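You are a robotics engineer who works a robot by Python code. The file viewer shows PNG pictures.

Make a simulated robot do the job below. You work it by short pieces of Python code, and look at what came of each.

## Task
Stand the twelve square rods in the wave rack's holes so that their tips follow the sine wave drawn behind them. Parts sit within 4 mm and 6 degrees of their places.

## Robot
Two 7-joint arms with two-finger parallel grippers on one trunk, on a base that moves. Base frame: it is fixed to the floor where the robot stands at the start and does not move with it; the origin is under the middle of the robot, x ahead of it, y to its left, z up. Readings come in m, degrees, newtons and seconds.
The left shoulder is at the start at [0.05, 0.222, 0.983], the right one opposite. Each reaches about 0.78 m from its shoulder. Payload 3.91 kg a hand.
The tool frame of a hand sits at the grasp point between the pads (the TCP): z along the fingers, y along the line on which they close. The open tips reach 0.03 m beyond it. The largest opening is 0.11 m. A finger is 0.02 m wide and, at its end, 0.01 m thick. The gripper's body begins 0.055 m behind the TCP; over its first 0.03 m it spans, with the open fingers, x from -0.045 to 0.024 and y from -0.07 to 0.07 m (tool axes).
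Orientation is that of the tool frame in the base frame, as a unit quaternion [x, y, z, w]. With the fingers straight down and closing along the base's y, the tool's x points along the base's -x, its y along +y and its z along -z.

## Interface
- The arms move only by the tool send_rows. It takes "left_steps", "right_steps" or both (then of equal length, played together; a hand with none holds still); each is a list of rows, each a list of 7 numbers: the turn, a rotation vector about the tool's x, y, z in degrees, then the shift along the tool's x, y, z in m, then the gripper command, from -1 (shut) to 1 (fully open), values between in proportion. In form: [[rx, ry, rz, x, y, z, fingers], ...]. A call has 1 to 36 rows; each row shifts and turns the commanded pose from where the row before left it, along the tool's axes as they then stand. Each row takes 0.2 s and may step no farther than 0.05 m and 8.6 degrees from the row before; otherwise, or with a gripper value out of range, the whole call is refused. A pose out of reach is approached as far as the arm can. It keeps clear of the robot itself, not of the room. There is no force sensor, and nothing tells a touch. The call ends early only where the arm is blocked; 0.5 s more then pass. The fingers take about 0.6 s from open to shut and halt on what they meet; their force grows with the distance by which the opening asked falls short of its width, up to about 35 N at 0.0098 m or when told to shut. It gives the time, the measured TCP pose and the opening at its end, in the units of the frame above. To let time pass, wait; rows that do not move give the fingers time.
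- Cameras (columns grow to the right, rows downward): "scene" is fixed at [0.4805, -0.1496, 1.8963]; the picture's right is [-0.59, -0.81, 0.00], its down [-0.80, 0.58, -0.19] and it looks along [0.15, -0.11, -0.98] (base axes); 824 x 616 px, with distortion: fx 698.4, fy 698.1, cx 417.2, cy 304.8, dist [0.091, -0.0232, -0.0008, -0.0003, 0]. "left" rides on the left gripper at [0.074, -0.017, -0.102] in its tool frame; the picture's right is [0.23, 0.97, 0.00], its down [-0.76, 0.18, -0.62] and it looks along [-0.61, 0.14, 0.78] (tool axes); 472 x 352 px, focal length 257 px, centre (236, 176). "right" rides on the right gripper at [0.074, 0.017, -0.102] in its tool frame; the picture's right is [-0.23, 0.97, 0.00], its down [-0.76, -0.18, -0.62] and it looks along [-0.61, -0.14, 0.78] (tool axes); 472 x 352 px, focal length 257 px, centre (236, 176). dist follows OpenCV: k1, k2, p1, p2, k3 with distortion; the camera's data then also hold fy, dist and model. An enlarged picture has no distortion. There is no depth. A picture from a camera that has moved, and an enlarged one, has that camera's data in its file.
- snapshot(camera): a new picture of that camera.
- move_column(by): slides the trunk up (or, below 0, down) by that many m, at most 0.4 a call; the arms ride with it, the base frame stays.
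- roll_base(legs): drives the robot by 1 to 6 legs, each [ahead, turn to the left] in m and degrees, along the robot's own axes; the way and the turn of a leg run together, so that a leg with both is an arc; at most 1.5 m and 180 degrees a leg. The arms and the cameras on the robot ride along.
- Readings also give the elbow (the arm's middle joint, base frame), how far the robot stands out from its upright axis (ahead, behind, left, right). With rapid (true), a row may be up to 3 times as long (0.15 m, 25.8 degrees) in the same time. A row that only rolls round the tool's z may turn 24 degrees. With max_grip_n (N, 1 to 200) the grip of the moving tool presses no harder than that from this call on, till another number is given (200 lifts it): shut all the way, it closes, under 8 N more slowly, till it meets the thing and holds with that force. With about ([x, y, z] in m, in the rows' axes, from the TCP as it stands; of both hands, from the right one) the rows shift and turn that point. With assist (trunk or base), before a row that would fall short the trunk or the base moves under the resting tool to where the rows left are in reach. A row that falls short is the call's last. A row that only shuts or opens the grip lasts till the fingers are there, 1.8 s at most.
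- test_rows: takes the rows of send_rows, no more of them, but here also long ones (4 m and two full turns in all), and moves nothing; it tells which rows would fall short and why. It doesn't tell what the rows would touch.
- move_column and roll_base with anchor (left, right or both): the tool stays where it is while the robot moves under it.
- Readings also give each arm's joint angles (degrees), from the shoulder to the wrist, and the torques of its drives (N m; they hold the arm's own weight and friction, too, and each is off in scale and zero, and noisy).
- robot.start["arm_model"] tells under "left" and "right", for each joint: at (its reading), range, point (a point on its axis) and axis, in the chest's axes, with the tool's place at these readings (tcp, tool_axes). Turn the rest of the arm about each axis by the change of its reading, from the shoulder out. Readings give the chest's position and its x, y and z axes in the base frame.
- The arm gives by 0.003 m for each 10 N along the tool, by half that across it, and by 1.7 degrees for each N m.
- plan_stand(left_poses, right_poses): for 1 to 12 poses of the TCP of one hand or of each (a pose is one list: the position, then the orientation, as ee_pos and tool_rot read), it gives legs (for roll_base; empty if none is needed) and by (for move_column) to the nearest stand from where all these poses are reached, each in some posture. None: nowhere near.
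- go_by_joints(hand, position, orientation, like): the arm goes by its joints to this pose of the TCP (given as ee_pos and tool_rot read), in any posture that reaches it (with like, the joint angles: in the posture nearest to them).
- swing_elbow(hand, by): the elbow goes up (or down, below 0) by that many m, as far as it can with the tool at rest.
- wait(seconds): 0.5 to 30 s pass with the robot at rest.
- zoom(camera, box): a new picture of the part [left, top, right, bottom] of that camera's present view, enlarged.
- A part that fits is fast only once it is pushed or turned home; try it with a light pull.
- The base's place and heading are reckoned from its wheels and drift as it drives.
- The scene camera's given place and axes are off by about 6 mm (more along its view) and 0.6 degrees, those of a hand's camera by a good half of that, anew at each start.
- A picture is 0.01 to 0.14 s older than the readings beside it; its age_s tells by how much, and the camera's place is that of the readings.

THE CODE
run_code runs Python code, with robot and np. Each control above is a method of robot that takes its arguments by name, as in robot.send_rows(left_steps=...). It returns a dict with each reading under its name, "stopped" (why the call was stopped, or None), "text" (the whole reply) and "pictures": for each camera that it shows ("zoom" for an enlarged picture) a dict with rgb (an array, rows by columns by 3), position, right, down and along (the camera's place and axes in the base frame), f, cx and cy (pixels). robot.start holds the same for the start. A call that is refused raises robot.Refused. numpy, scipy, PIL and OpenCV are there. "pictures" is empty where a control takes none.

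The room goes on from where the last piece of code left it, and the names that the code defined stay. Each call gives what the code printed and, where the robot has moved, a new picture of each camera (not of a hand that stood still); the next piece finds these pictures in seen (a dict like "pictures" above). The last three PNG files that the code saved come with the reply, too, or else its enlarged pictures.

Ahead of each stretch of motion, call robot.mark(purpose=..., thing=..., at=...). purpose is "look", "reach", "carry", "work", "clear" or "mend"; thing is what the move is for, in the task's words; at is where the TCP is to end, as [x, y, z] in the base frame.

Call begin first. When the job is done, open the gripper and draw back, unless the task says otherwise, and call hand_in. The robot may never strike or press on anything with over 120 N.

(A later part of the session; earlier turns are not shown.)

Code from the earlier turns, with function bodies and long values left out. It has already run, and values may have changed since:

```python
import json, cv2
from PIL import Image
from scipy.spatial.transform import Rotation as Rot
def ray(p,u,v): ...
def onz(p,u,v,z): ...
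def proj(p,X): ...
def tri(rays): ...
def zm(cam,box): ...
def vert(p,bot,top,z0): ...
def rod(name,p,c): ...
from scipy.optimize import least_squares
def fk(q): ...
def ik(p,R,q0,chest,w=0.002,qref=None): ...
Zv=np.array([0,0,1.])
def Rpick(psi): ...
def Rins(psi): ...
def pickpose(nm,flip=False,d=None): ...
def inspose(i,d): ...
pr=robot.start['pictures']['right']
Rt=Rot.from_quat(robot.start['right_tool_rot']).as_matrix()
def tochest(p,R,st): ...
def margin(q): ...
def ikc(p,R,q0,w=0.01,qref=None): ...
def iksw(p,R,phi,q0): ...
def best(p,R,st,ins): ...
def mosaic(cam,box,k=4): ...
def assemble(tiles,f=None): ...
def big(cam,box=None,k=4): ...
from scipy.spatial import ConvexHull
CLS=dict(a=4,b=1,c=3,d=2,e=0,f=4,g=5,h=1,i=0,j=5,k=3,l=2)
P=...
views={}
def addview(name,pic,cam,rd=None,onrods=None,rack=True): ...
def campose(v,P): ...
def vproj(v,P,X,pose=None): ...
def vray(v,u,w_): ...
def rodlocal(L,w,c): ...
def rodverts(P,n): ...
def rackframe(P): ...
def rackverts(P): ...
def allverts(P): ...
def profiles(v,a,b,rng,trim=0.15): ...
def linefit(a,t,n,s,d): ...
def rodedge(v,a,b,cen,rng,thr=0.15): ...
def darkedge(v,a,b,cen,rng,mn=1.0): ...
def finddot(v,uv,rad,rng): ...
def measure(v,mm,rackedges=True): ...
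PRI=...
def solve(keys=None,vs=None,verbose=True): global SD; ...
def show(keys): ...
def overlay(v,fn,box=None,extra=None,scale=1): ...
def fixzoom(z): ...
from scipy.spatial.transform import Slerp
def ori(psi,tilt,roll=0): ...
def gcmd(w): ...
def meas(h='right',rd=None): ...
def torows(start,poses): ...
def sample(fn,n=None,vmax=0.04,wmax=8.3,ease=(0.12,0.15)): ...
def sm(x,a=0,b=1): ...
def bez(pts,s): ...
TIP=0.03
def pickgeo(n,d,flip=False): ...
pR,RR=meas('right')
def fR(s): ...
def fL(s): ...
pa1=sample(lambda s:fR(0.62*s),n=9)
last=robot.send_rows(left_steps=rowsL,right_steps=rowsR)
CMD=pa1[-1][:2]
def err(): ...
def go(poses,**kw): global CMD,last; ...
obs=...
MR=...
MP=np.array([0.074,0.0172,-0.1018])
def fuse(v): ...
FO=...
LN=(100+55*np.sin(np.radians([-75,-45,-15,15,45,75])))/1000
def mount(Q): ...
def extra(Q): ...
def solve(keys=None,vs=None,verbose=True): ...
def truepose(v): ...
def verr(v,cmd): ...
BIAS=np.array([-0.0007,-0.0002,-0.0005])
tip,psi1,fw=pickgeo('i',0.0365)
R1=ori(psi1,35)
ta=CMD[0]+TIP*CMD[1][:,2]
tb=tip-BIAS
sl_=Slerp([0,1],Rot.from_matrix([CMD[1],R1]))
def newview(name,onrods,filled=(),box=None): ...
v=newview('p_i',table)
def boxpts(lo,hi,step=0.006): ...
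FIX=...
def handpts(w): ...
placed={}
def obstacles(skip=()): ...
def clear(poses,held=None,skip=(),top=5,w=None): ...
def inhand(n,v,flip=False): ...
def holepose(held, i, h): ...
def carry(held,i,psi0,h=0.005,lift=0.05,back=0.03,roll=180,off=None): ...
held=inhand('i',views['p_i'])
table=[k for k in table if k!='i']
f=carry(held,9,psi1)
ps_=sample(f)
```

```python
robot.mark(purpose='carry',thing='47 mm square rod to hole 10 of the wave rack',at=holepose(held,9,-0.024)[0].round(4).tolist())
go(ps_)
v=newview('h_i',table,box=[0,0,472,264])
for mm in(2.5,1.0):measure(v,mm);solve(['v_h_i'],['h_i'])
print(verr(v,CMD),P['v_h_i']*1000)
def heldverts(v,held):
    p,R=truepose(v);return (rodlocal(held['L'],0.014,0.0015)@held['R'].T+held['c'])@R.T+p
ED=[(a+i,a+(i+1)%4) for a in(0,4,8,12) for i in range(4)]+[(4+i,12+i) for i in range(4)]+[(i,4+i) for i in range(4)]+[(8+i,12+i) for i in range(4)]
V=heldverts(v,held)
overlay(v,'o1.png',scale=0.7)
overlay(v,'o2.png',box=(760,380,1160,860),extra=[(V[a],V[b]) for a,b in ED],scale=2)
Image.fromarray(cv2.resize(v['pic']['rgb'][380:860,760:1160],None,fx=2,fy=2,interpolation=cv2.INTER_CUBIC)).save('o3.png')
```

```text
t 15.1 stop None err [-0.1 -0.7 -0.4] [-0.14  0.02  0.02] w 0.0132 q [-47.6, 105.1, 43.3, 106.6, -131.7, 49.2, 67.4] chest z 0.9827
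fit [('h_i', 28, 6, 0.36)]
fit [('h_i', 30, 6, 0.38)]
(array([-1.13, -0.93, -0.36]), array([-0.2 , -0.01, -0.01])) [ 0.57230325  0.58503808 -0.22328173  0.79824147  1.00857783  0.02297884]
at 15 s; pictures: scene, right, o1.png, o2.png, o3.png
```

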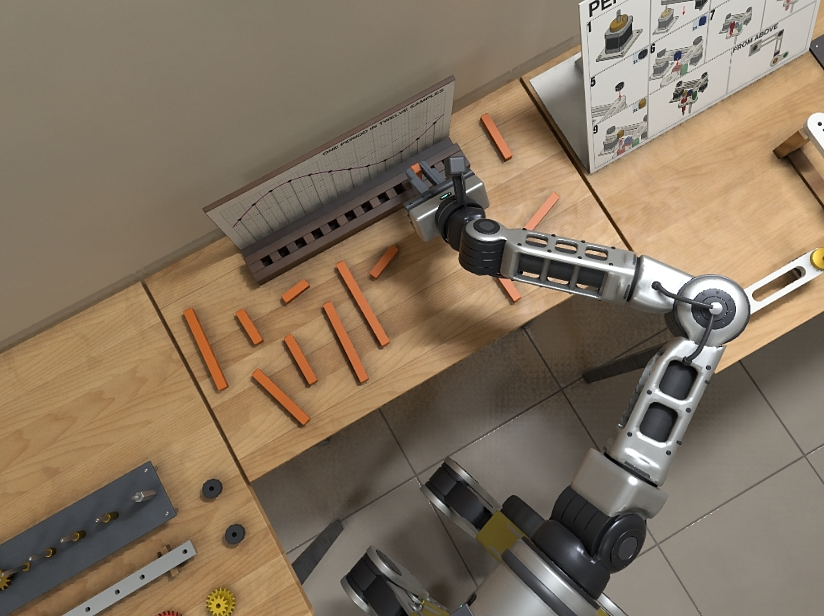

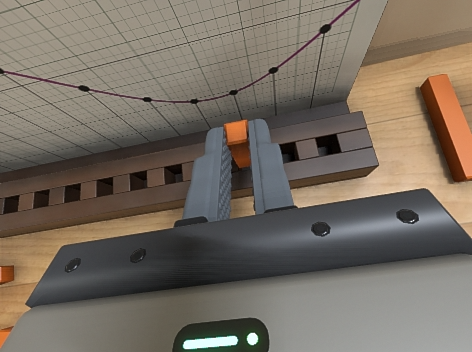

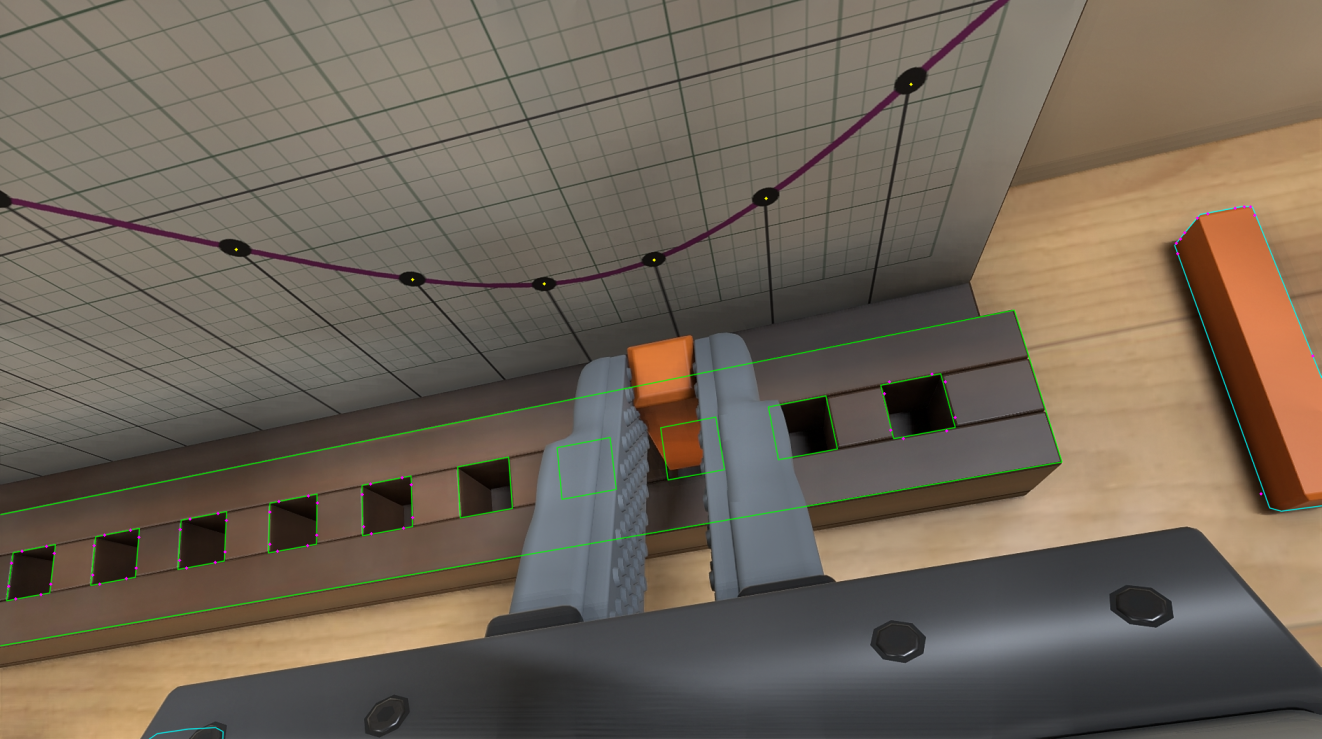

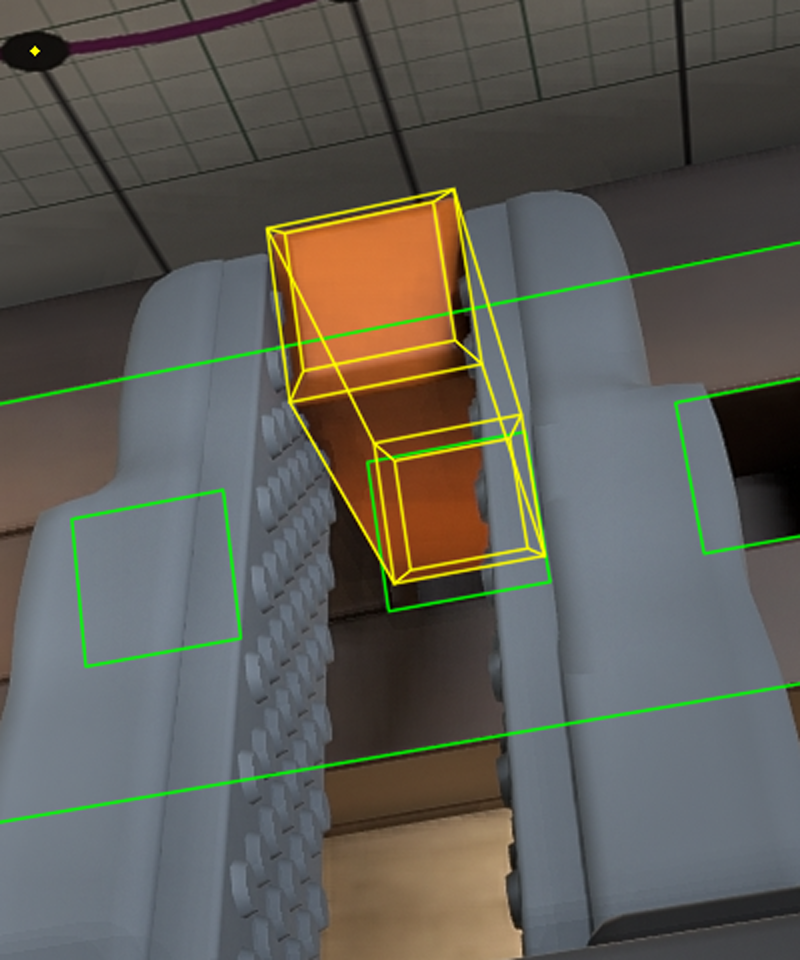

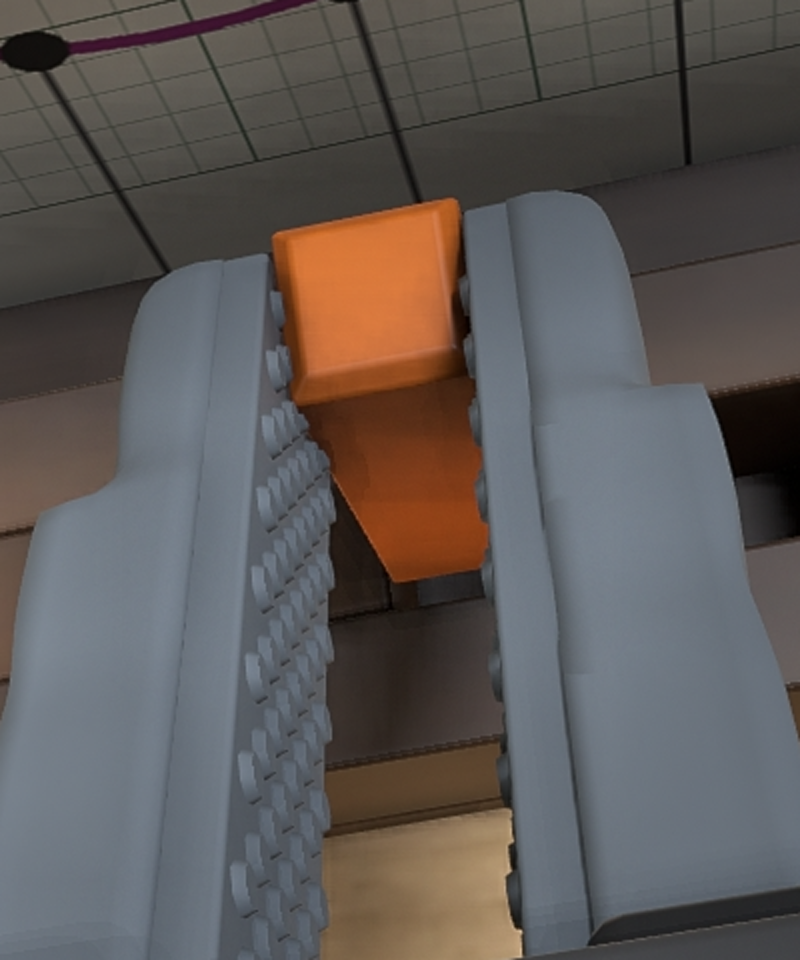

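```python
def seghit(o,X,lo,hi):
    d=X-o
    with np.errstate(divide='ignore',invalid='ignore'):
        a=(lo-o)/d;b=(hi-o)/d
    t0=np.minimum(a,b).max(1);t1=np.maximum(a,b).min(1)
    return (t0<t1)&(t0<1)&(t1>0)
def adj(held,x):
    return dict(held,c=held['c']+held['R']@x[:3],R=held['R']@Rot.from_rotvec(x[3:]).as_matrix())
def fitheld(v,held,sig=(.0007,.0005,.0007,.005,.012,.005)):
    mp,mR=mount(P);pic=v['pic'];Vl=rodlocal(held['L'],0.0139,0.0015);w2=0.0069
    def U_(h,X=None):
        c=((Vl@h['R'].T+h['c'] if X is None else X)-mp)@mR;return c[:,:2]/c[:,2:]*pic['f']+[pic['cx'],pic['cy']]
    v2=dict(v,mask=np.zeros_like(v['mask']));x=np.zeros(6)
    for rng in(9,4):
        h=adj(held,x);X=Vl@h['R'].T+h['c'];U=U_(h);hv=ConvexHull(U).vertices;ob=[]
        for i,j in zip(hv,np.roll(hv,-1)):
            s=np.linspace(0,1,81);Y=X[i]+s[:,None]*(X[j]-X[i])
            hid=seghit(mp,Y,np.array([-.0115,w2-.0010,-.06]),np.array([.0115,.03,.031]))|seghit(mp,Y,np.array([-.0115,-.03,-.06]),np.array([.0115,-w2+.0010,.031]))
            hid|=seghit(mp,Y,np.array([-.016,w2-.001,-.06]),np.array([.016,.03,-.015]))
            runs=np.split(np.arange(81),np.where(np.diff(hid.astype(int)))[0]+1)
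            for r_ in runs:
                if hid[r_[0]]:continue
                a,b=U_(h,Y[[r_[0],r_[-1]]])
                if np.linalg.norm(a-b)<8:continue
                e=rodedge(v2,a,b,U.mean(0),rng,thr=0.2)
                if e is not None:ob.append((i,j,e))
        def res(x):
            U=U_(adj(held,x/1000));o=[]
            for i,j,e in ob:
                t=(U[j]-U[i])/np.linalg.norm(U[j]-U[i]);d=e-U[i];o+=list(d[:,0]*t[1]-d[:,1]*t[0])
            return np.r_[np.array(o)/0.8,x/1000/np.array(sig)]
        s=least_squares(res,x*1000,loss='soft_l1',f_scale=2);x=s.x/1000
    print('held edges',[(int(i),int(j)) for i,j,e in ob],'res',(s.fun[:-6]*0.8).round(1),'adj mm',(x[:3]*1000).round(2),'deg',np.degrees(x[3:]).round(2))
    return adj(held,x)
def footoff(v,held,i):
    p,R=truepose(v);o,n,t=rackframe(P);B=np.stack([n,t,Zv],1)
    foot=p+R@(held['c']-held['R'][:,0]*held['L']/2)-o-i*P['pitch'][0]*t
    W=np.stack([Zv,t,np.cross(Zv,t)],1);ang=np.degrees(B.T@Rot.from_matrix(R@held['R']@W.T).as_rotvec())
    print('foot (ahead,right,up) mm',(B.T@foot*1000).round(2),'lean about (n,t,z)',ang.round(2));return B.T@foot
def crop(v,held,fn='o2.png'):
    V=heldverts(v,held);U=vproj(v,P,V);box=(int(U[:,0].min()-130),max(0,int(U[:,1].min()-50)),int(U[:,0].max()+130),int(U[:,1].max()+70))
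    overlay(v,fn,box=box,extra=[(V[a],V[b]) for a,b in ED],scale=1.5)
    a=np.array(Image.open(fn));b=cv2.resize((255*(v['pic']['rgb'][box[1]:box[3],box[0]:box[2]]/255)**0.75).astype(np.uint8),a.shape[1::-1],interpolation=cv2.INTER_CUBIC)
    Image.fromarray(np.hstack([a,b])).save(fn)
solve();show(['zT','hR','hole','rack','right','fing','dots','board'])
for n in('r0','r1','r2','p_i','h_i'):print(n,*verr(views[n],views[n]['cmd']))
held=inhand('i',views['p_i']);h2=fitheld(v,held);footoff(v,held,9);footoff(v,h2,9);crop(v,h2)
```

```text
fit [('s', 92, 12, 0.35), ('s3', 6, 0, 0.2), ('r0', 88, 6, 0.21), ('l0', 36, 0, 0.18), ('r1', 73, 1, 0.28), ('r2', 44, 0, 0.32), ('p_i', 17, 0, 0.27), ('h_i', 30, 6, 0.21)]
zT [799.08] +- [0.6]
hR [29.64] +- [0.1]
hole [15.34 15.51] +- [0.05 0.04]
rack [ 838.69 -123.99 -114.87] +- [0.48 0.41 1.09]
right [-2.43  0.38 -6.18 -0.7   4.91 -2.23] +- [0.18 0.43 0.64 0.82 0.93 0.81]
fing [ 9.74 -9.61 29.51  0.7 ] +- [0.28 0.32 0.68 0.18]
dots [119.7  144.27 158.13 158.19 144.03 119.31  91.28  66.77  52.52  52.4
  66.64  91.15] +- [1.01 0.93 0.84 0.82 0.76 0.68 0.19 0.23 0.25 0.28 0.25 0.21]
board [45.1  -0.44] +- [0.12 0.07]
r0 [-0.46 -0.08 -0.22] [-0.03  0.05 -0.02]
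r1 [-0.84 -0.2  -1.11] [-0.12  0.18  0.05]
r2 [-1.05 -0.39 -0.19] [-0.16 -0.1   0.17]
p_i [-1.52 -0.18 -0.61] [-0.14  0.12  0.01]
h_i [-0.77 -0.48 -0.31] [-0.15  0.01  0.01]
in hand: centre [-10.85   0.49  37.73] axis [ 0.819  -0.0013 -0.5738] pitch 35.02 tip height 0.0071
held edges [(15, 14), (5, 4), (4, 12)] res [ 0.1 -0.3 -0.3  0.2  0.1 -0.1] adj mm [-0.26 -0.04 -0.23] deg [-0.03  0.5   0.03]
foot (ahead,right,up) mm [-0.35  0.82  5.1 ] lean about (n,t,z) [-0.15  0.06 -0.1 ]
foot (ahead,right,up) mm [-0.37  0.77  4.84] lean about (n,t,z) [-0.12  0.56 -0.12]
at 15 s; pictures: o2.png
```

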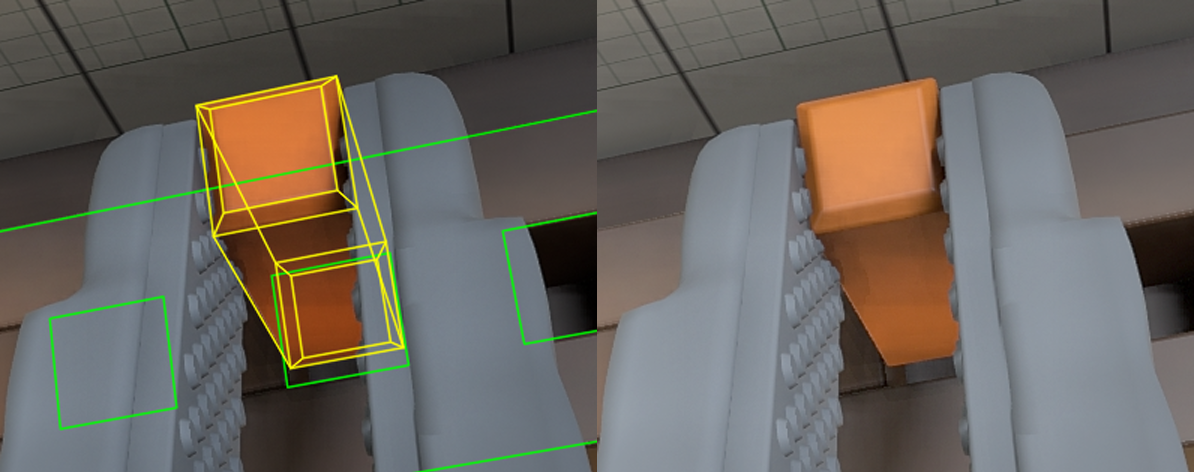

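```python
def insert(off,depth=0.0236):
    o,n,t=rackframe(P);p,R=CMD;c=-off[0]*n-off[1]*t;h=off[2]
    hs=[min(h,0.0025),-0.002,-0.009,-0.017,-0.022,-depth]
    return [(p+c+(z-h)*Zv,R,-1) for z in hs]
held=h2;off=footoff(v,held,9)
go(insert(off))
v=newview('s_i',table);v['filled']=[9]
for mm in(2.5,1.0):measure(v,mm);solve(['v_s_i'],['s_i'])
print(verr(v,CMD),last['right_joint torques']);h3=fitheld(v,held);footoff(v,h3,9);crop(v,h3)
```

```text
foot (ahead,right,up) mm [-0.37  0.77  4.84] lean about (n,t,z) [-0.12  0.56 -0.12]
t 16.4 stop None err [-0.8  0.2  0.9] [-0.25 -0.08 -0.03] w 0.0132 q [-48.0, 106.7, 38.0, 106.6, -136.8, 45.8, 74.0] chest z 0.9819
fit [('s_i', 28, 4, 0.32)]
fit [('s_i', 28, 5, 0.34)]
(array([-1.06,  0.04, -0.35]), array([-0.27, -0.01,  0.04])) [9.15, 8.88, 5.65, -0.87, -0.41, -0.33, 0.04]
held edges [(15, 14)] res [ 0.2 -0.2] adj mm [0.   0.   0.01] deg [-0.02 -0.    0.01]
foot (ahead,right,up) mm [ -0.31  -0.39 -23.62] lean about (n,t,z) [-0.23  0.6  -0.11]
at 16 s; pictures: scene, right, o2.png
```

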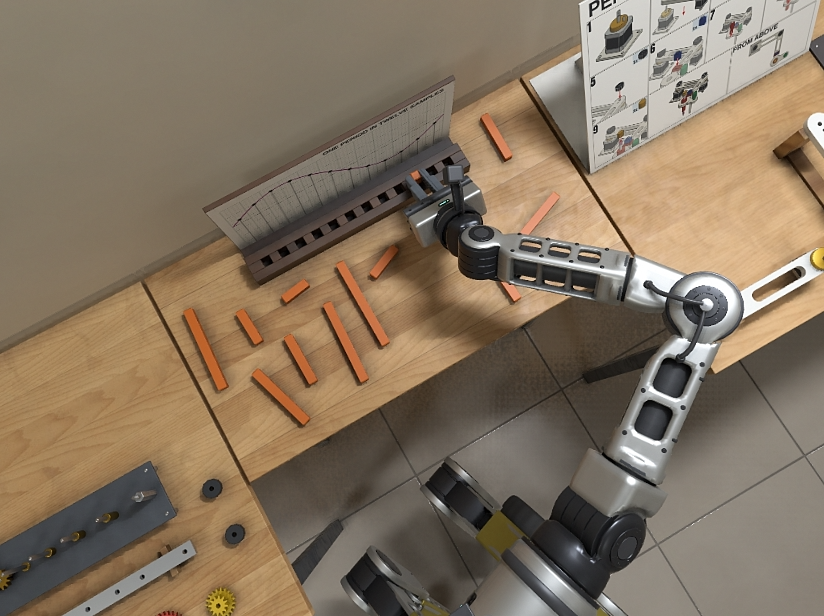

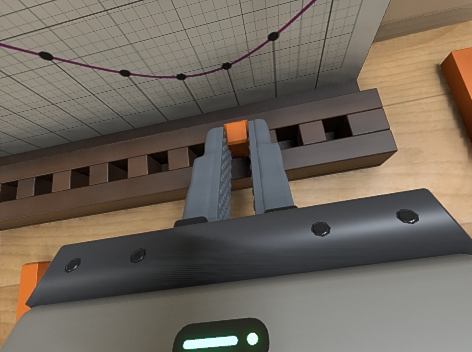

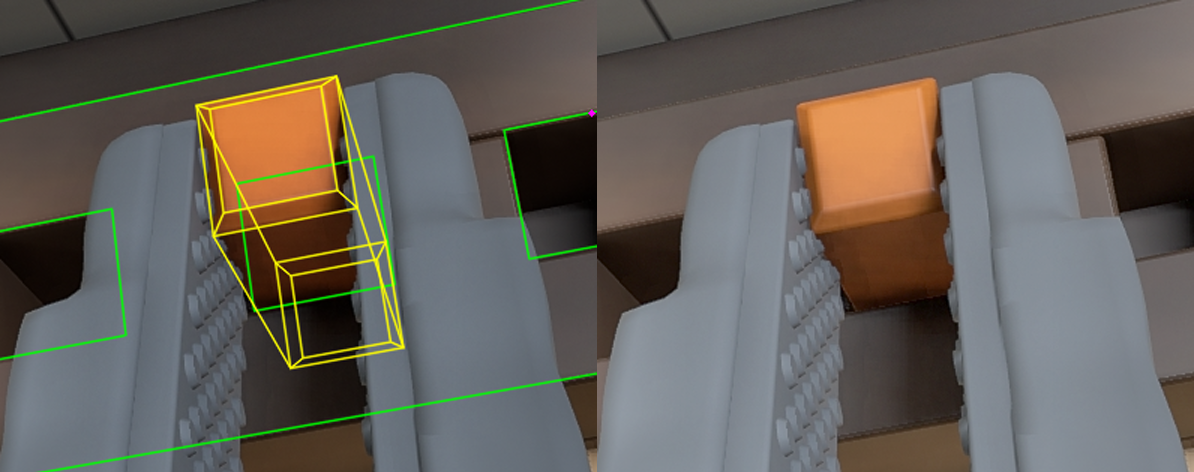

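```python
def transfer(n,d,flip=False,roll0=180,wrel=0.021,wpick=0.032,up=0.05,back=0.06,a0=0.08,a1=0.9,use_slerp=False):
    tip,psi1,fw=pickgeo(n,d,flip);o,nn,t=rackframe(P);psi0=np.degrees(P['rack'][2])
    p0,R0=CMD;t0=p0+TIP*R0[:,2];t1=tip-BIAS;R1=ori(psi1,35)
    E0=Rot.from_matrix(ori(psi0,55,roll0).T@R0).as_rotvec();sl_=Slerp([0,1],Rot.from_matrix([R0,R1]))
    zt=max(t0[2]+0.03,t1[2]+up)
    def f(s):
        a=np.clip((s-a0)/(a1-a0),0,1);a=0.6*a+0.4*sm(a)
        R=sl_(a).as_matrix() if use_slerp else ori(psi0+(psi1-psi0)*a,55-20*sm(a,0,0.7),roll0*(1-a))@Rot.from_rotvec((1-a)*E0).as_matrix()
        tp=bez([t0,t0-back*nn+0.7*back*Zv,[*(t0-1.5*back*nn)[:2],zt+.02],[*(t1-0.03*fw)[:2],(zt+t1[2]+up)/2+0.01],t1+up*Zv,t1],s)
        return tp-TIP*R[:,2],R,gcmd(wrel+(wpick-wrel)*sm(s,0.2,0.5))
    return f,psi1
def soften(ps,start):
    # short first and last steps next to things
    def mix(a,b,s):return (a[0]+s*(b[0]-a[0]),Slerp([0,1],Rot.from_matrix([a[1],b[1]]))(s).as_matrix(),b[2])
    if np.linalg.norm(ps[-1][0]-ps[-2][0])>0.008:ps=ps[:-1]+[mix(ps[-2],ps[-1],0.72),ps[-1]]
    return ps
def dense(f,n=60):return [f(s) for s in np.linspace(0,1,n)]
placed[9]='i'
BIAS=np.array([-0.001,-0.0002,-0.0004])
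for us in(False,True):
    f,psi1=transfer('e',0.0365,True,roll0=-180,use_slerp=us);ps_=soften(sample(f),CMD);print(len(ps_),psi1);clear(dense(f),top=7)
    print(robot.test_rows(right_steps=torows(CMD,ps_))['text'])
```

```text
19 92.44023604429117
clear: [('fing/rack', np.float64(-1.7), 59), ('fing/table', np.float64(2.4), 59), ('fing/hole10', np.float64(3.0), 0), ('fing/rod_e', np.float64(8.0), 59), ('cam/rack', np.float64(13.7), 59), ('body/board', np.float64(15.3), 59), ('fing/rod_f', np.float64(19.8), 58)]
every row is in reach
18 92.44023604429117
clear: [('fing/rack', np.float64(-1.7), 59), ('fing/table', np.float64(2.4), 59), ('fing/hole10', np.float64(3.0), 0), ('fing/rod_e', np.float64(8.0), 59), ('cam/rack', np.float64(13.7), 59), ('body/board', np.float64(15.3), 59), ('fing/rod_f', np.float64(19.8), 58)]
every row is in reach
at 16 s; pictures: scene
```

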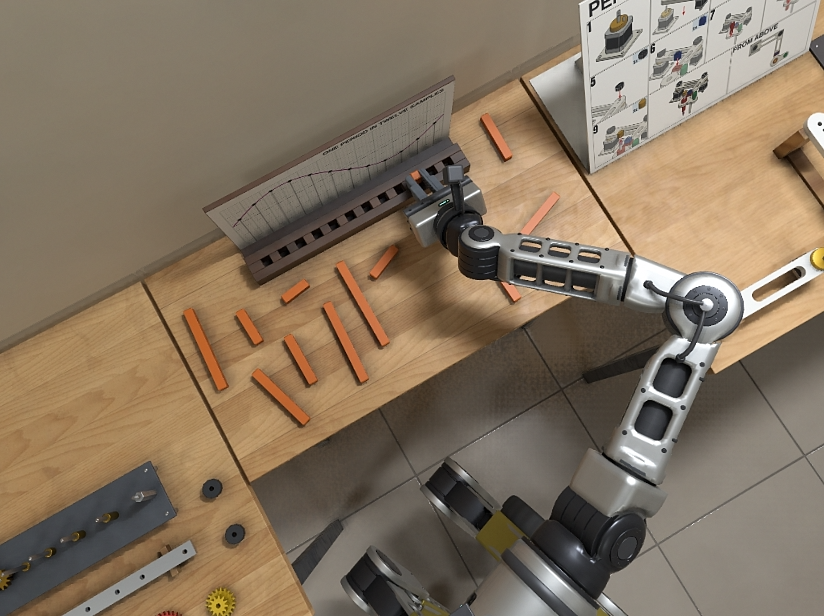

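```python
def release(w,what):
    robot.mark(purpose='clear',thing=what,at=CMD[0].round(4).tolist());return go([(CMD[0],CMD[1],gcmd(w))])
f,psi1=transfer('e',0.0365,True,roll0=-180,use_slerp=True,wpick=0.022,up=0.06);ps_=soften(sample(f),CMD);clear(dense(f),top=7)
release(0.021,'47 mm square rod in hole 10')
robot.mark(purpose='reach',thing='second 47 mm square rod',at=ps_[-1][0].round(4).tolist())
# stop a little short for a check of the narrow opening
k_=max(i for i,p_ in enumerate(ps_) if p_[0][2]-ps_[-1][0][2]>0.018);print(k_,len(ps_),[(p_[0]-ps_[-1][0]).round(4) for p_ in ps_[k_-1:]])
s_=min(np.linspace(0.8,1,201),key=lambda s:abs(f(s)[0][2]-ps_[-1][0][2]-0.02))
go(sample(lambda s:f(s*s_)))
v=newview('a_e',table);v['filled']=[9]
for mm in(2.5,1.0):measure(v,mm);solve(['v_a_e'],['a_e'])
print(verr(v,CMD));overlay(v,'o1.png',scale=0.7)
```

```text
clear: [('fing/table', np.float64(2.4), 59), ('fing/rack', np.float64(2.8), 59), ('fing/hole10', np.float64(3.0), 0), ('fing/rod_e', np.float64(3.0), 59), ('cam/rack', np.float64(13.7), 59), ('body/board', np.float64(15.3), 59), ('fing/rod_f', np.float64(24.8), 58)]
t 17.0 stop None err [-1.4 -1.  -0.8] [ 0.03  0.42 -0.03] w 0.021 q [-48.1, 106.8, 37.9, 106.4, -136.1, 45.6, 73.6] chest z 0.9819
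14 18 [array([-0.0058, -0.0227,  0.0508]), array([-0.0023, -0.0107,  0.039 ]), array([-0.0001, -0.0015,  0.0169]), array([-0.    , -0.0004,  0.0047]), array([0., 0., 0.])]
t 20.7 stop None err [-1.2  0.1 -0.5] [-0.18 -0.01  0.02] w 0.021 q [-66.9, 145.1, 46.3, 60.7, -22.5, 65.0, 100.5] chest z 0.9855
fit [('a_e', 39, 0, 0.39)]
fit [('a_e', 41, 0, 0.41)]
(array([-0.09, -0.28, -0.24]), array([-0.13,  0.21,  0.15]))
at 21 s; pictures: scene, right, o1.png
```

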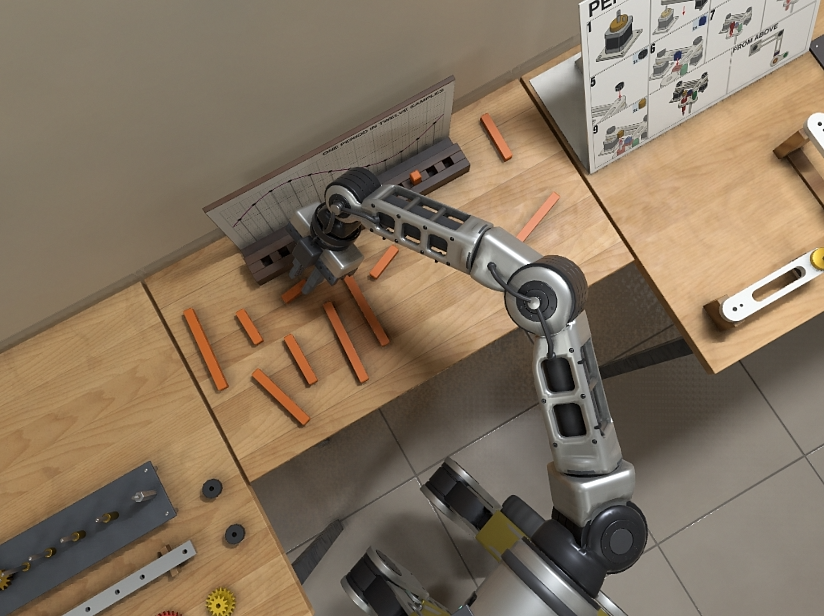

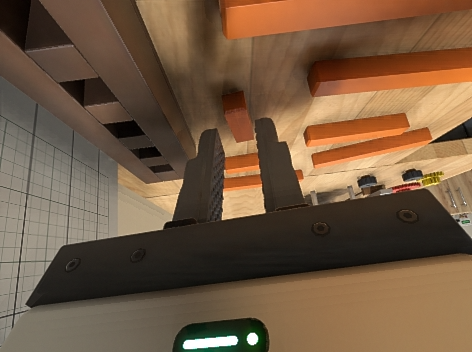

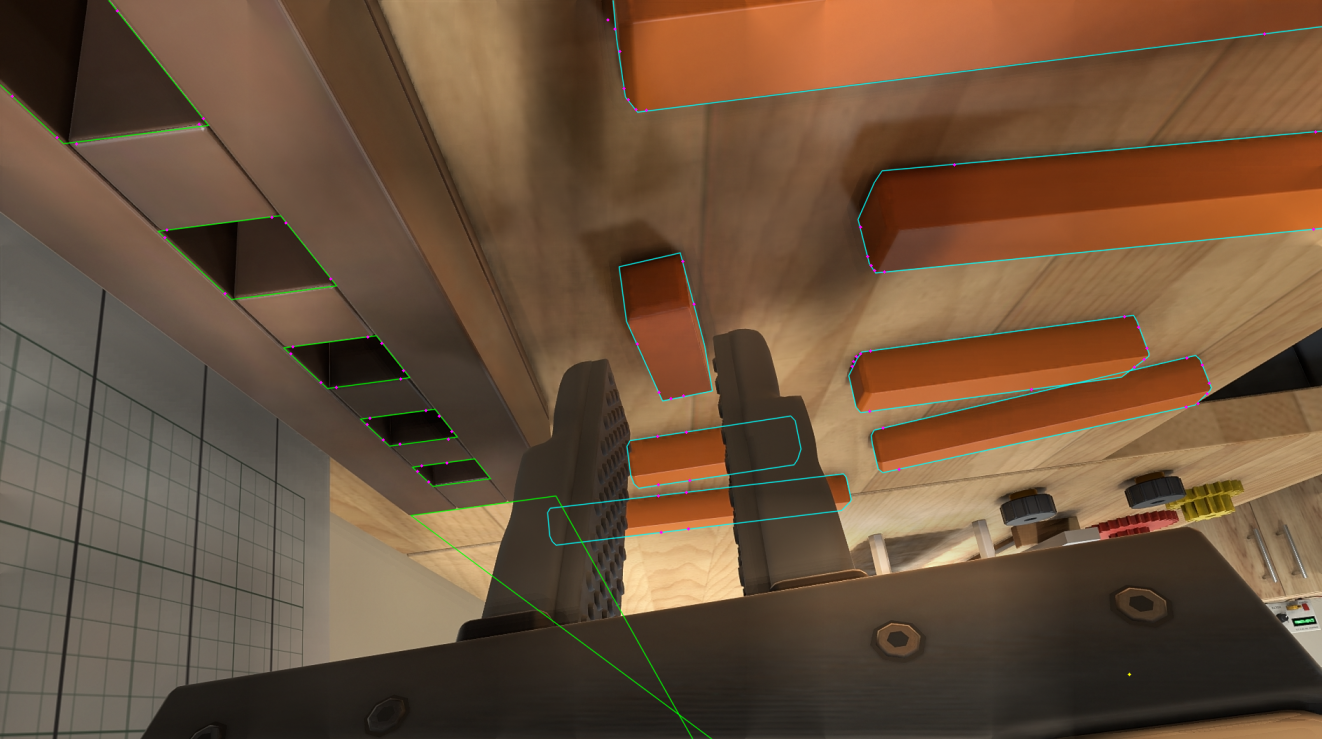

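```python
def finishpick(n,d,flip,bias,w):
    tip,psi1,fw=pickgeo(n,d,flip);R=ori(psi1,35);p=tip-bias-TIP*R[:,2];dz=CMD[0][2]-p[2]
    return [(p+dz*s*Zv,R,gcmd(w)) for s in(0.6,0.2,0)]+[(p,R,-1)]
def look(name,filled=None):
    v=newview(name,table);v['filled']=list(placed) if filled is None else filled
    for mm in(2.5,1.0):measure(v,mm);solve(['v_'+name],[name],verbose=mm==1.0)
    print('seen pose error',*verr(v,CMD));return v
go(finishpick('e',0.0365,True,np.array([-0.0002,-0.0003,-0.0003]),0.021))
table=[k for k in table if k!='e']
v=look('p_e');held=inhand('e',v,True);h2=fitheld(v,held);crop(v,h2)
f=carry(held,8,psi1,roll=-180);ps_=soften(sample(f),CMD);print(len(ps_));clear(dense(f),held,top=7)
print(robot.test_rows(right_steps=torows(CMD,ps_))['text'])
```

```text
t 22.5 stop None err [-0.8  0.1 -0.2] [-0.26  0.06  0.05] w 0.0132 q [-66.9, 146.5, 41.7, 61.5, -18.0, 62.1, 97.4] chest z 0.9835
fit [('p_e', 33, 0, 0.45)]
seen pose error [-0.96 -0.7  -0.2 ] [-0.15  0.26  0.14]
in hand: centre [-10.65  -0.96  38.34] axis [ 0.8205  0.0024 -0.5716] pitch 34.86 tip height 0.0078
held edges [(5, 4), (4, 12)] res [ 0.  -0.1  0.3 -0.2] adj mm [ 0.1  -0.14  0.18] deg [-0.01 -0.    0.05]
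19
clear: [('held/table', np.float64(0.2), 0), ('fing/table', np.float64(2.3), 0), ('held/rack', np.float64(5.4), 59), ('fing/rack', np.float64(7.8), 0), ('cam/rack', np.float64(13.7), 0), ('fing/hole10', np.float64(13.9), 59), ('body/board', np.float64(16.1), 0)]
every row is in reach
at 23 s; pictures: scene, right, o2.png
```

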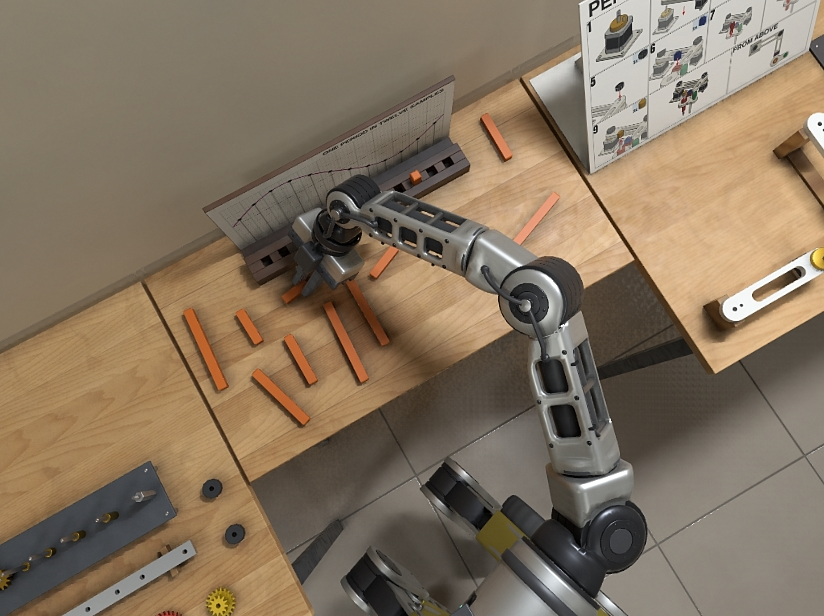

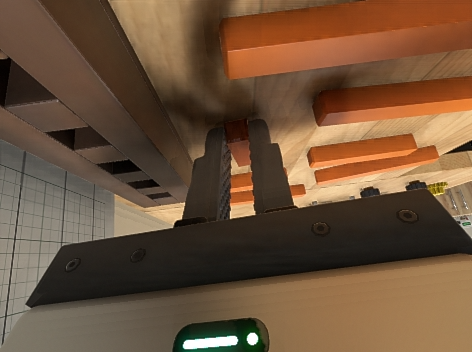

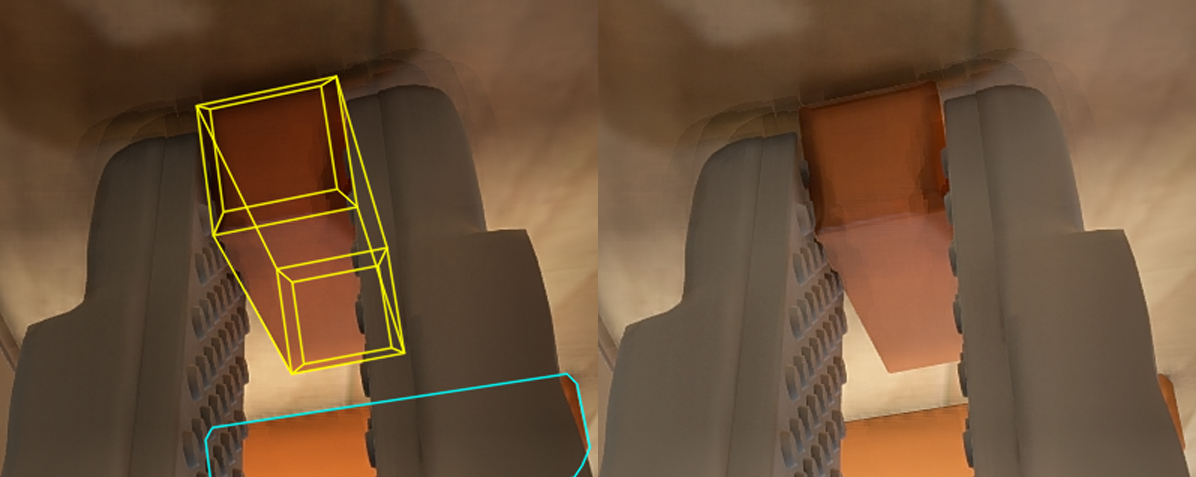

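```python
BIASH=np.array([-0.001,-0.0005,-0.0003])
def tohover(i,roll,**kw):
    global held,off,v
    f=carry(held,i,psi1,roll=roll,off=BIASH,**kw);ps_=soften(sample(f),CMD)
    c=[x for x in clear(dense(f)[3:],held,top=6)]
    if c[0][1][0]<0.0035: print('too close');return
    robot.mark(purpose='carry',thing='%.0f mm square rod to hole %d of the wave rack'%(held['L']*1000,i+1),at=holepose(held,i,-0.024)[0].round(4).tolist())
    if not go(ps_):return
    v=look('h_'+held['n']);footoff(v,held,i);held=fitheld(v,held);off=footoff(v,held,i);crop(v,held)
tohover(8,-180)
```

```text
clear: [('held/rack', np.float64(5.3), 56), ('fing/hole10', np.float64(14.0), 56), ('held/hole10', np.float64(16.5), 56), ('fing/rack', np.float64(16.6), 0), ('body/board', np.float64(19.6), 0), ('held/table', np.float64(21.9), 0)]
t 26.7 stop None err [-1.5  1.8 -0.3] [-0.09  0.01 -0.19] w 0.0131 q [-30.0, 130.2, 9.9, 107.6, -134.1, 34.4, 97.2] chest z 0.9819
fit [('h_e', 30, 7, 0.27)]
seen pose error [-1.24  0.87 -0.82] [-0.08  0.07 -0.08]
foot (ahead,right,up) mm [-0.45 -1.21  4.45] lean about (n,t,z) [-0.09 -0.06 -0.08]
held edges [(15, 14), (5, 4), (4, 12)] res [ 0.  -0.  -0.1 -0.   0.2 -0.1] adj mm [ 0.09 -0.22  0.15] deg [-0.01  0.09  0.04]
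foot (ahead,right,up) mm [-0.26 -1.44  4.54] lean about (n,t,z) [-0.05  0.03 -0.1 ]
at 27 s; pictures: scene, right, o2.png
```

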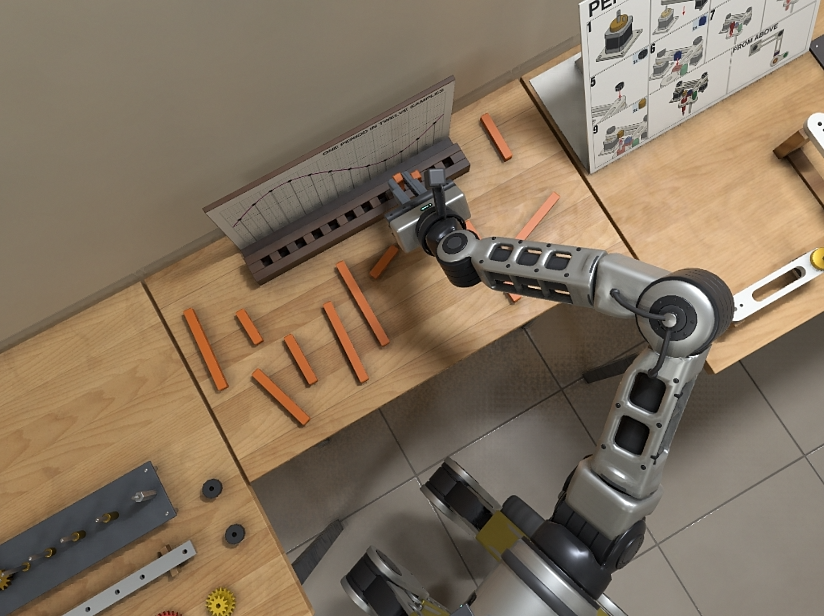

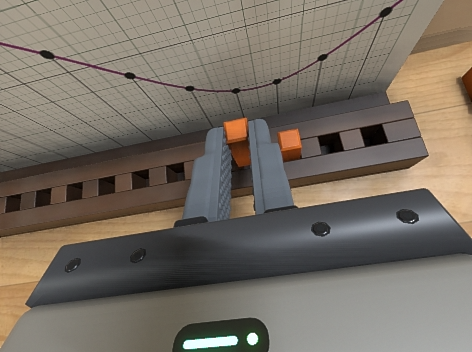

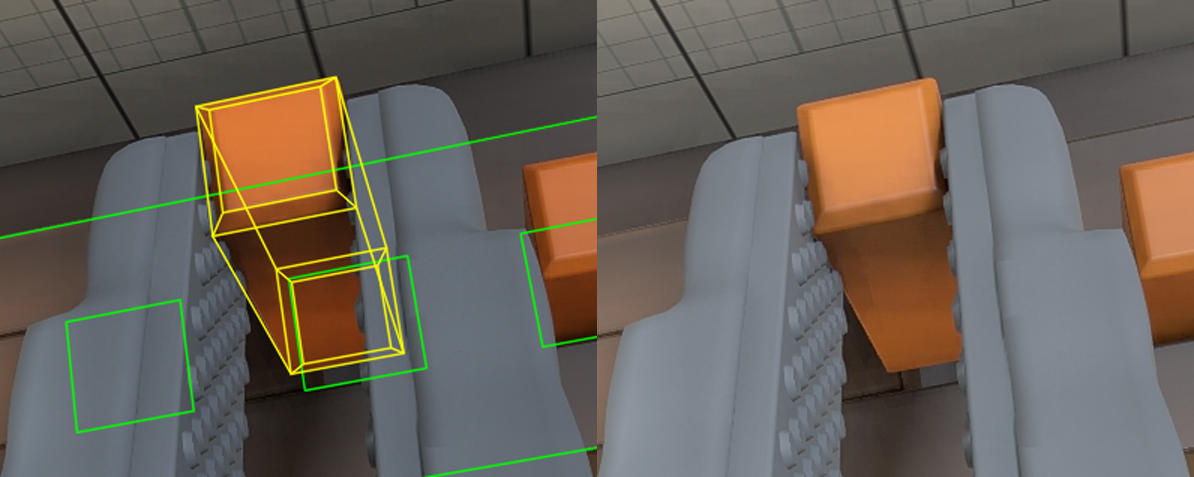

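```python
def seat(i,gain=0.85):
    global v
    if not go(insert(off*np.array([gain,gain,1]))):return
    v=look('s_'+held['n'],list(placed)+[i]);h3=fitheld(v,held);footoff(v,h3,i);crop(v,h3);print(last['right_joint torques'])
seat(8)
```

```text
t 28.1 stop None err [-1.  -0.   0.1] [-0.09  0.01 -0.19] w 0.0131 q [-35.4, 127.1, 12.7, 107.5, -140.7, 36.2, 100.4] chest z 0.9819
fit [('s_e', 24, 4, 0.36)]
seen pose error [-1.06  0.36 -0.82] [-0.02  0.08 -0.09]
held edges [(15, 14)] res [-0.  0.] adj mm [ 0.01 -0.    0.01] deg [ 0. -0. -0.]
foot (ahead,right,up) mm [  0.2    0.22 -23.6 ] lean about (n,t,z) [ 0.    0.02 -0.1 ]
[11.77, 8.11, 5.09, -2.55, -0.44, 0.14, 0.02]
at 28 s; pictures: scene, right, o2.png
```

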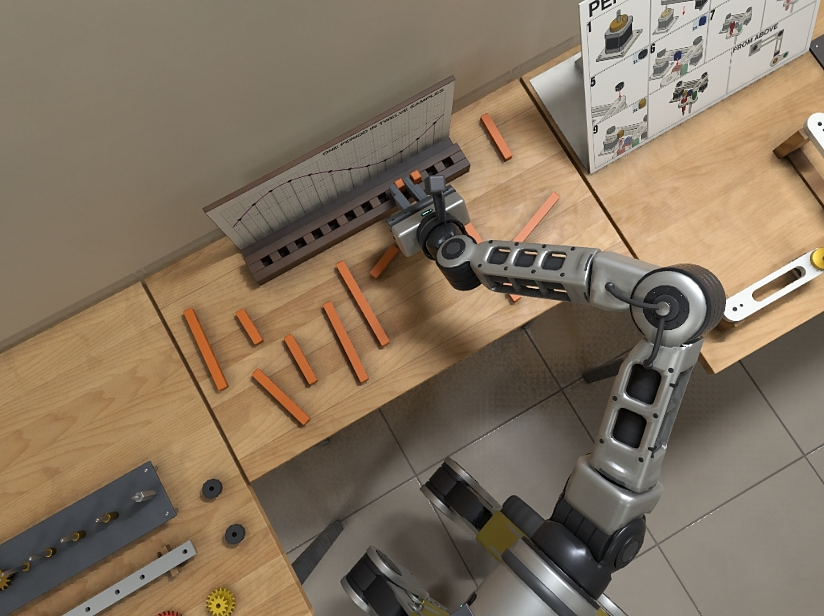

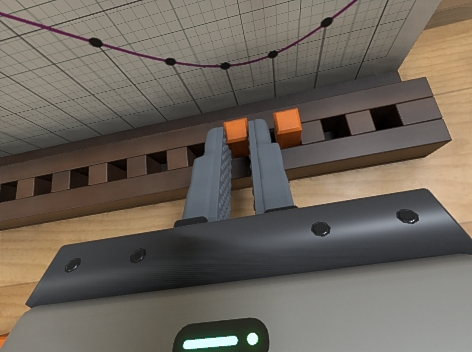

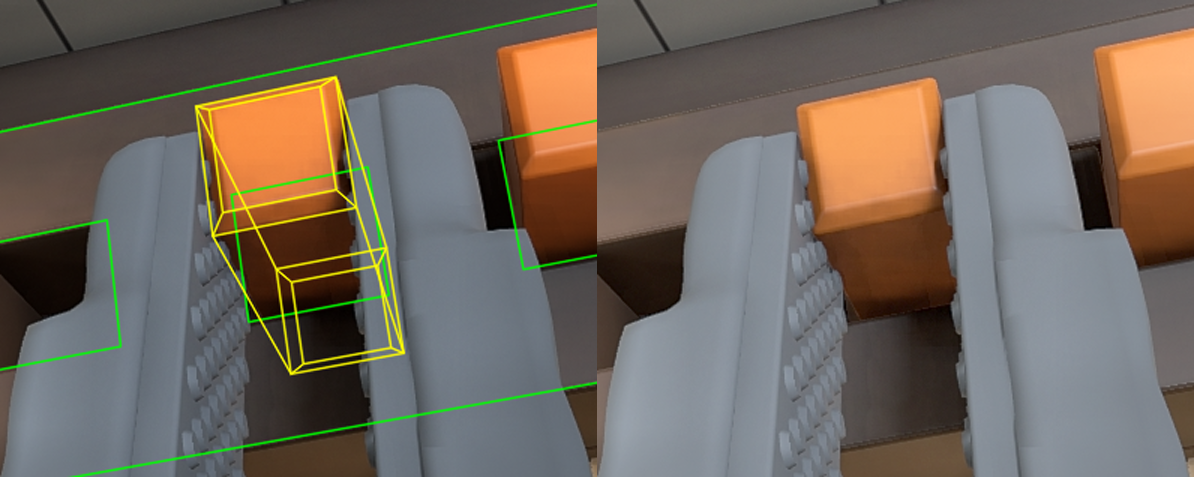

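```python
placed[8]='e'
def nextpick(n,d,flip=False,roll0=180,wrel=0.019,run=True,**kw):
    global psi1,held,table,v,ps_
    f,ps1=transfer(n,d,flip,roll0=roll0,wrel=wrel,**kw);ps_=soften(sample(f),CMD);c=clear(dense(f),top=7)
    t=robot.test_rows(right_steps=torows(CMD,ps_))['text'];print(len(ps_),'psi',round(ps1,1),t)
    if not run or 'every row' not in t or c[0][1][0]<0.0012:return
    psi1=ps1
    i=list(placed)[-1]
    if last['right_width']<0.016:release(wrel,'%.0f mm square rod in hole %d'%(P['L'][CLS[placed[i]]]*1000,i+1))
    robot.mark(purpose='reach',thing='%.0f mm square rod'%(P['L'][CLS[n]]*1000),at=ps_[-1][0].round(4).tolist())
    if not go(ps_+[(ps_[-1][0],ps_[-1][1],-1)]):return
    table=[k for k in table if k!=n]
    v=look('p_'+n);held=inhand(n,v,flip);h2=fitheld(v,held);crop(v,h2)
BIAS=np.array([-0.001,-0.0001,-0.0004])
nextpick('h',0.047,run=False,wpick=0.028)
nextpick('h',0.047,run=False,wpick=0.028,use_slerp=True)
nextpick('b',0.047,run=False,wpick=0.028)
```

```text
clear: [('fing/hole9', np.float64(1.8), 0), ('fing/table', np.float64(2.4), 59), ('fing/hole10', np.float64(2.8), 0), ('fing/rack', np.float64(5.9), 0), ('fing/rod_h', np.float64(6.0), 59), ('fing/rod_g', np.float64(11.7), 59), ('cam/rod_d', np.float64(29.8), 59)]
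21 psi -73.7 right hand would fall short: row 19, 21 (row 19: joint 1, 2 at its end (1 is at the shoulder); short by 0.009 m and 3.0 degrees; another posture of the arm reaches the last pose; with assist the robot looks for a place from which the rows are in reach)
clear: [('fing/hole9', np.float64(1.8), 0), ('fing/table', np.float64(2.4), 59), ('fing/hole10', np.float64(2.8), 0), ('fing/rack', np.float64(5.9), 0), ('fing/rod_h', np.float64(6.0), 59), ('fing/rod_g', np.float64(11.7), 59), ('cam/rod_d', np.float64(29.8), 59)]
20 psi -73.7 right hand would fall short: row 18, 20 (row 18: joint 1, 2 at its end (1 is at the shoulder); short by 0.007 m and 3.0 degrees; another posture of the arm reaches the last pose; with assist the robot looks for a place from which the rows are in reach)
clear: [('fing/hole9', np.float64(1.8), 0), ('fing/table', np.float64(2.4), 59), ('fing/hole10', np.float64(2.8), 0), ('fing/rack', np.float64(5.9), 0), ('fing/rod_b', np.float64(6.8), 56), ('fing/rod_d', np.float64(12.6), 59), ('fing/rod_c', np.float64(22.9), 59)]
26 psi -3.6 right hand would fall short: row 19, 20, 21, 22, 23, 24, 25 (row 19: joint 1, 2 at its end (1 is at the shoulder); short by 0.011 m and 5.0 degrees; another posture of the arm reaches the last pose; with assist the robot looks for a place from which the rows are in reach)
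at 28 s; pictures: scene
```

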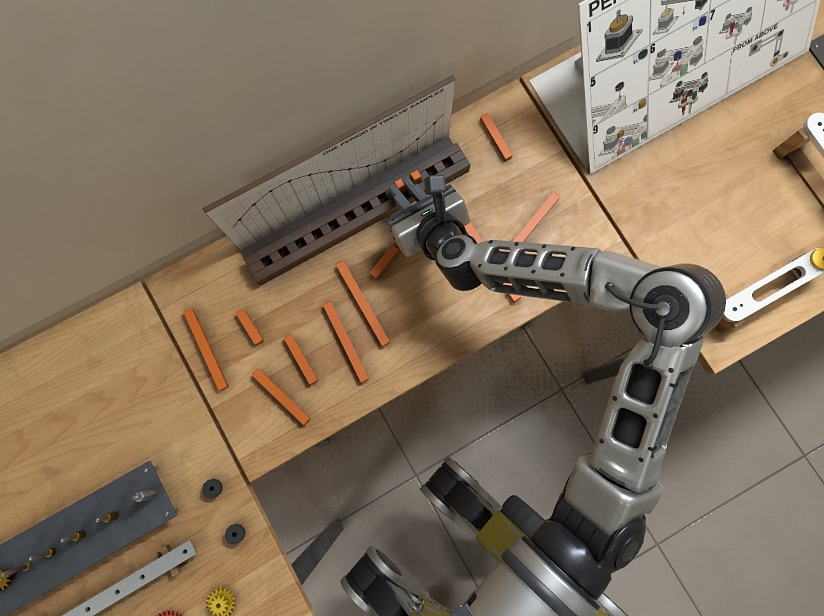

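```python
ST=(0.168,-0.060,11.2,0.0);RB=Rot.from_euler('z',11.2,degrees=True).as_matrix();CH=np.array([0.168,-0.060,0.9825])
def wfk(q):
    p,R,pts=fk(q);return RB@p+CH,RB@R,[RB@x+CH for x in pts]
def wik(p,R,q0):
    return ikc(*tochest(p,R,ST),np.array(q0,float))
o_,n_,t_=rackframe(P)
pre0=(CMD[0]-0.07*n_+0.07*Zv,CMD[1])
qa,e=wik(*pre0,last['right_joint angles']);print(qa.round(),e)
tip,ps1,fw=pickgeo('h',0.047);R1=ori(ps1,35);pre1=(tip+0.09*Zv-0.02*fw-TIP*R1[:,2],R1)
for phi in(5,15,30):
    qb,e=iksw(*tochest(*pre1,ST),phi,np.array([100,35,-115,85,-100,92,-45.]));print(phi,qb.round(),round(e,2))
    path=[wfk(qa+(qb-qa)*s) for s in np.linspace(0,1,41)]
    print(np.array([np.r_[p+TIP*R[:,2],pts[3],pts[5]] for p,R,pts in path[::5]]).round(3))
    clear([(p,R,gcmd(0.02)) for p,R,_ in path])
```

```text
[  -9.  131.   -2.  123. -129.   38.   95.] 0.001720612902915767
5 [ 104.   33.  -94.   84. -106.  119.  -53.] 0.0
[[ 0.742 -0.355  0.912  0.352 -0.48   1.172  0.563 -0.335  1.038]
 [ 0.732 -0.463  0.912  0.317 -0.525  1.123  0.564 -0.4    1.038]
 [ 0.713 -0.518  0.867  0.308 -0.552  1.06   0.57  -0.44   1.015]
 [ 0.705 -0.512  0.808  0.326 -0.559  1.     0.591 -0.446  0.984]
 [ 0.709 -0.461  0.763  0.367 -0.545  0.955  0.625 -0.416  0.961]
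 [ 0.719 -0.39   0.75   0.421 -0.515  0.936  0.662 -0.358  0.96 ]
 [ 0.726 -0.322  0.77   0.476 -0.471  0.947  0.69  -0.281  0.984]
 [ 0.728 -0.271  0.82   0.518 -0.418  0.986  0.699 -0.197  1.025]
 [ 0.723 -0.239  0.896  0.536 -0.362  1.046  0.688 -0.118  1.076]]
clear: [('fing/table', np.float64(-50.0), 27), ('fing/rod_h', np.float64(-6.7), 33), ('fing/rod_j', np.float64(-6.5), 21), ('body/rod_j', np.float64(-0.1), 20), ('body/table', np.float64(3.0), 22)]
15 [ 112.   32. -106.   84.  -98.  112.  -51.] 0.0
[[ 0.742 -0.355  0.912  0.352 -0.48   1.172  0.563 -0.335  1.038]
 [ 0.729 -0.465  0.907  0.315 -0.526  1.122  0.562 -0.404  1.036]
 [ 0.709 -0.514  0.855  0.306 -0.553  1.058  0.569 -0.444  1.009]
 [ 0.702 -0.498  0.792  0.326 -0.559  0.997  0.591 -0.446  0.974]
 [ 0.708 -0.437  0.748  0.371 -0.544  0.954  0.627 -0.411  0.951]
 [ 0.716 -0.361  0.739  0.428 -0.512  0.941  0.664 -0.347  0.952]
 [ 0.722 -0.296  0.763  0.482 -0.467  0.961  0.69  -0.268  0.979]
 [ 0.725 -0.256  0.816  0.519 -0.414  1.009  0.698 -0.188  1.023]
 [ 0.723 -0.239  0.896  0.529 -0.359  1.076  0.688 -0.118  1.076]]
clear: [('fing/table', np.float64(-50.0), 23), ('fing/rod_j', np.float64(-7.0), 20), ('fing/rod_h', np.float64(-6.6), 31), ('body/rod_j', np.float64(-6.1), 21), ('body/table', np.float64(-3.6), 22)]
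30 [ 122.   28. -122.   84.  -86.  102.  -51.] 0.0
[[ 0.742 -0.355  0.912  0.352 -0.48   1.172  0.563 -0.335  1.038]
 [ 0.725 -0.466  0.897  0.313 -0.528  1.119  0.561 -0.409  1.032]
 [ 0.705 -0.504  0.835  0.305 -0.555  1.051  0.567 -0.448  0.997]
 [ 0.7   -0.47   0.767  0.33  -0.558  0.989  0.592 -0.442  0.957]
 [ 0.706 -0.393  0.727  0.381 -0.539  0.951  0.63  -0.395  0.934]
 [ 0.711 -0.311  0.724  0.441 -0.503  0.948  0.667 -0.323  0.939]
 [ 0.713 -0.254  0.751  0.493 -0.454  0.981  0.689 -0.243  0.97 ]
 [ 0.719 -0.232  0.807  0.521 -0.4    1.043  0.695 -0.171  1.017]
 [ 0.723 -0.239  0.896  0.514 -0.345  1.119  0.688 -0.118  1.076]]
clear: [('fing/table', np.float64(-50.0), 29), ('body/table', np.float64(-13.6), 22), ('fing/rod_j', np.float64(-6.6), 18), ('body/rod_j', np.float64(-6.1), 19), ('fing/rod_h', np.float64(-5.8), 29)]
at 28 s; pictures: none, as the robot has not moved
```

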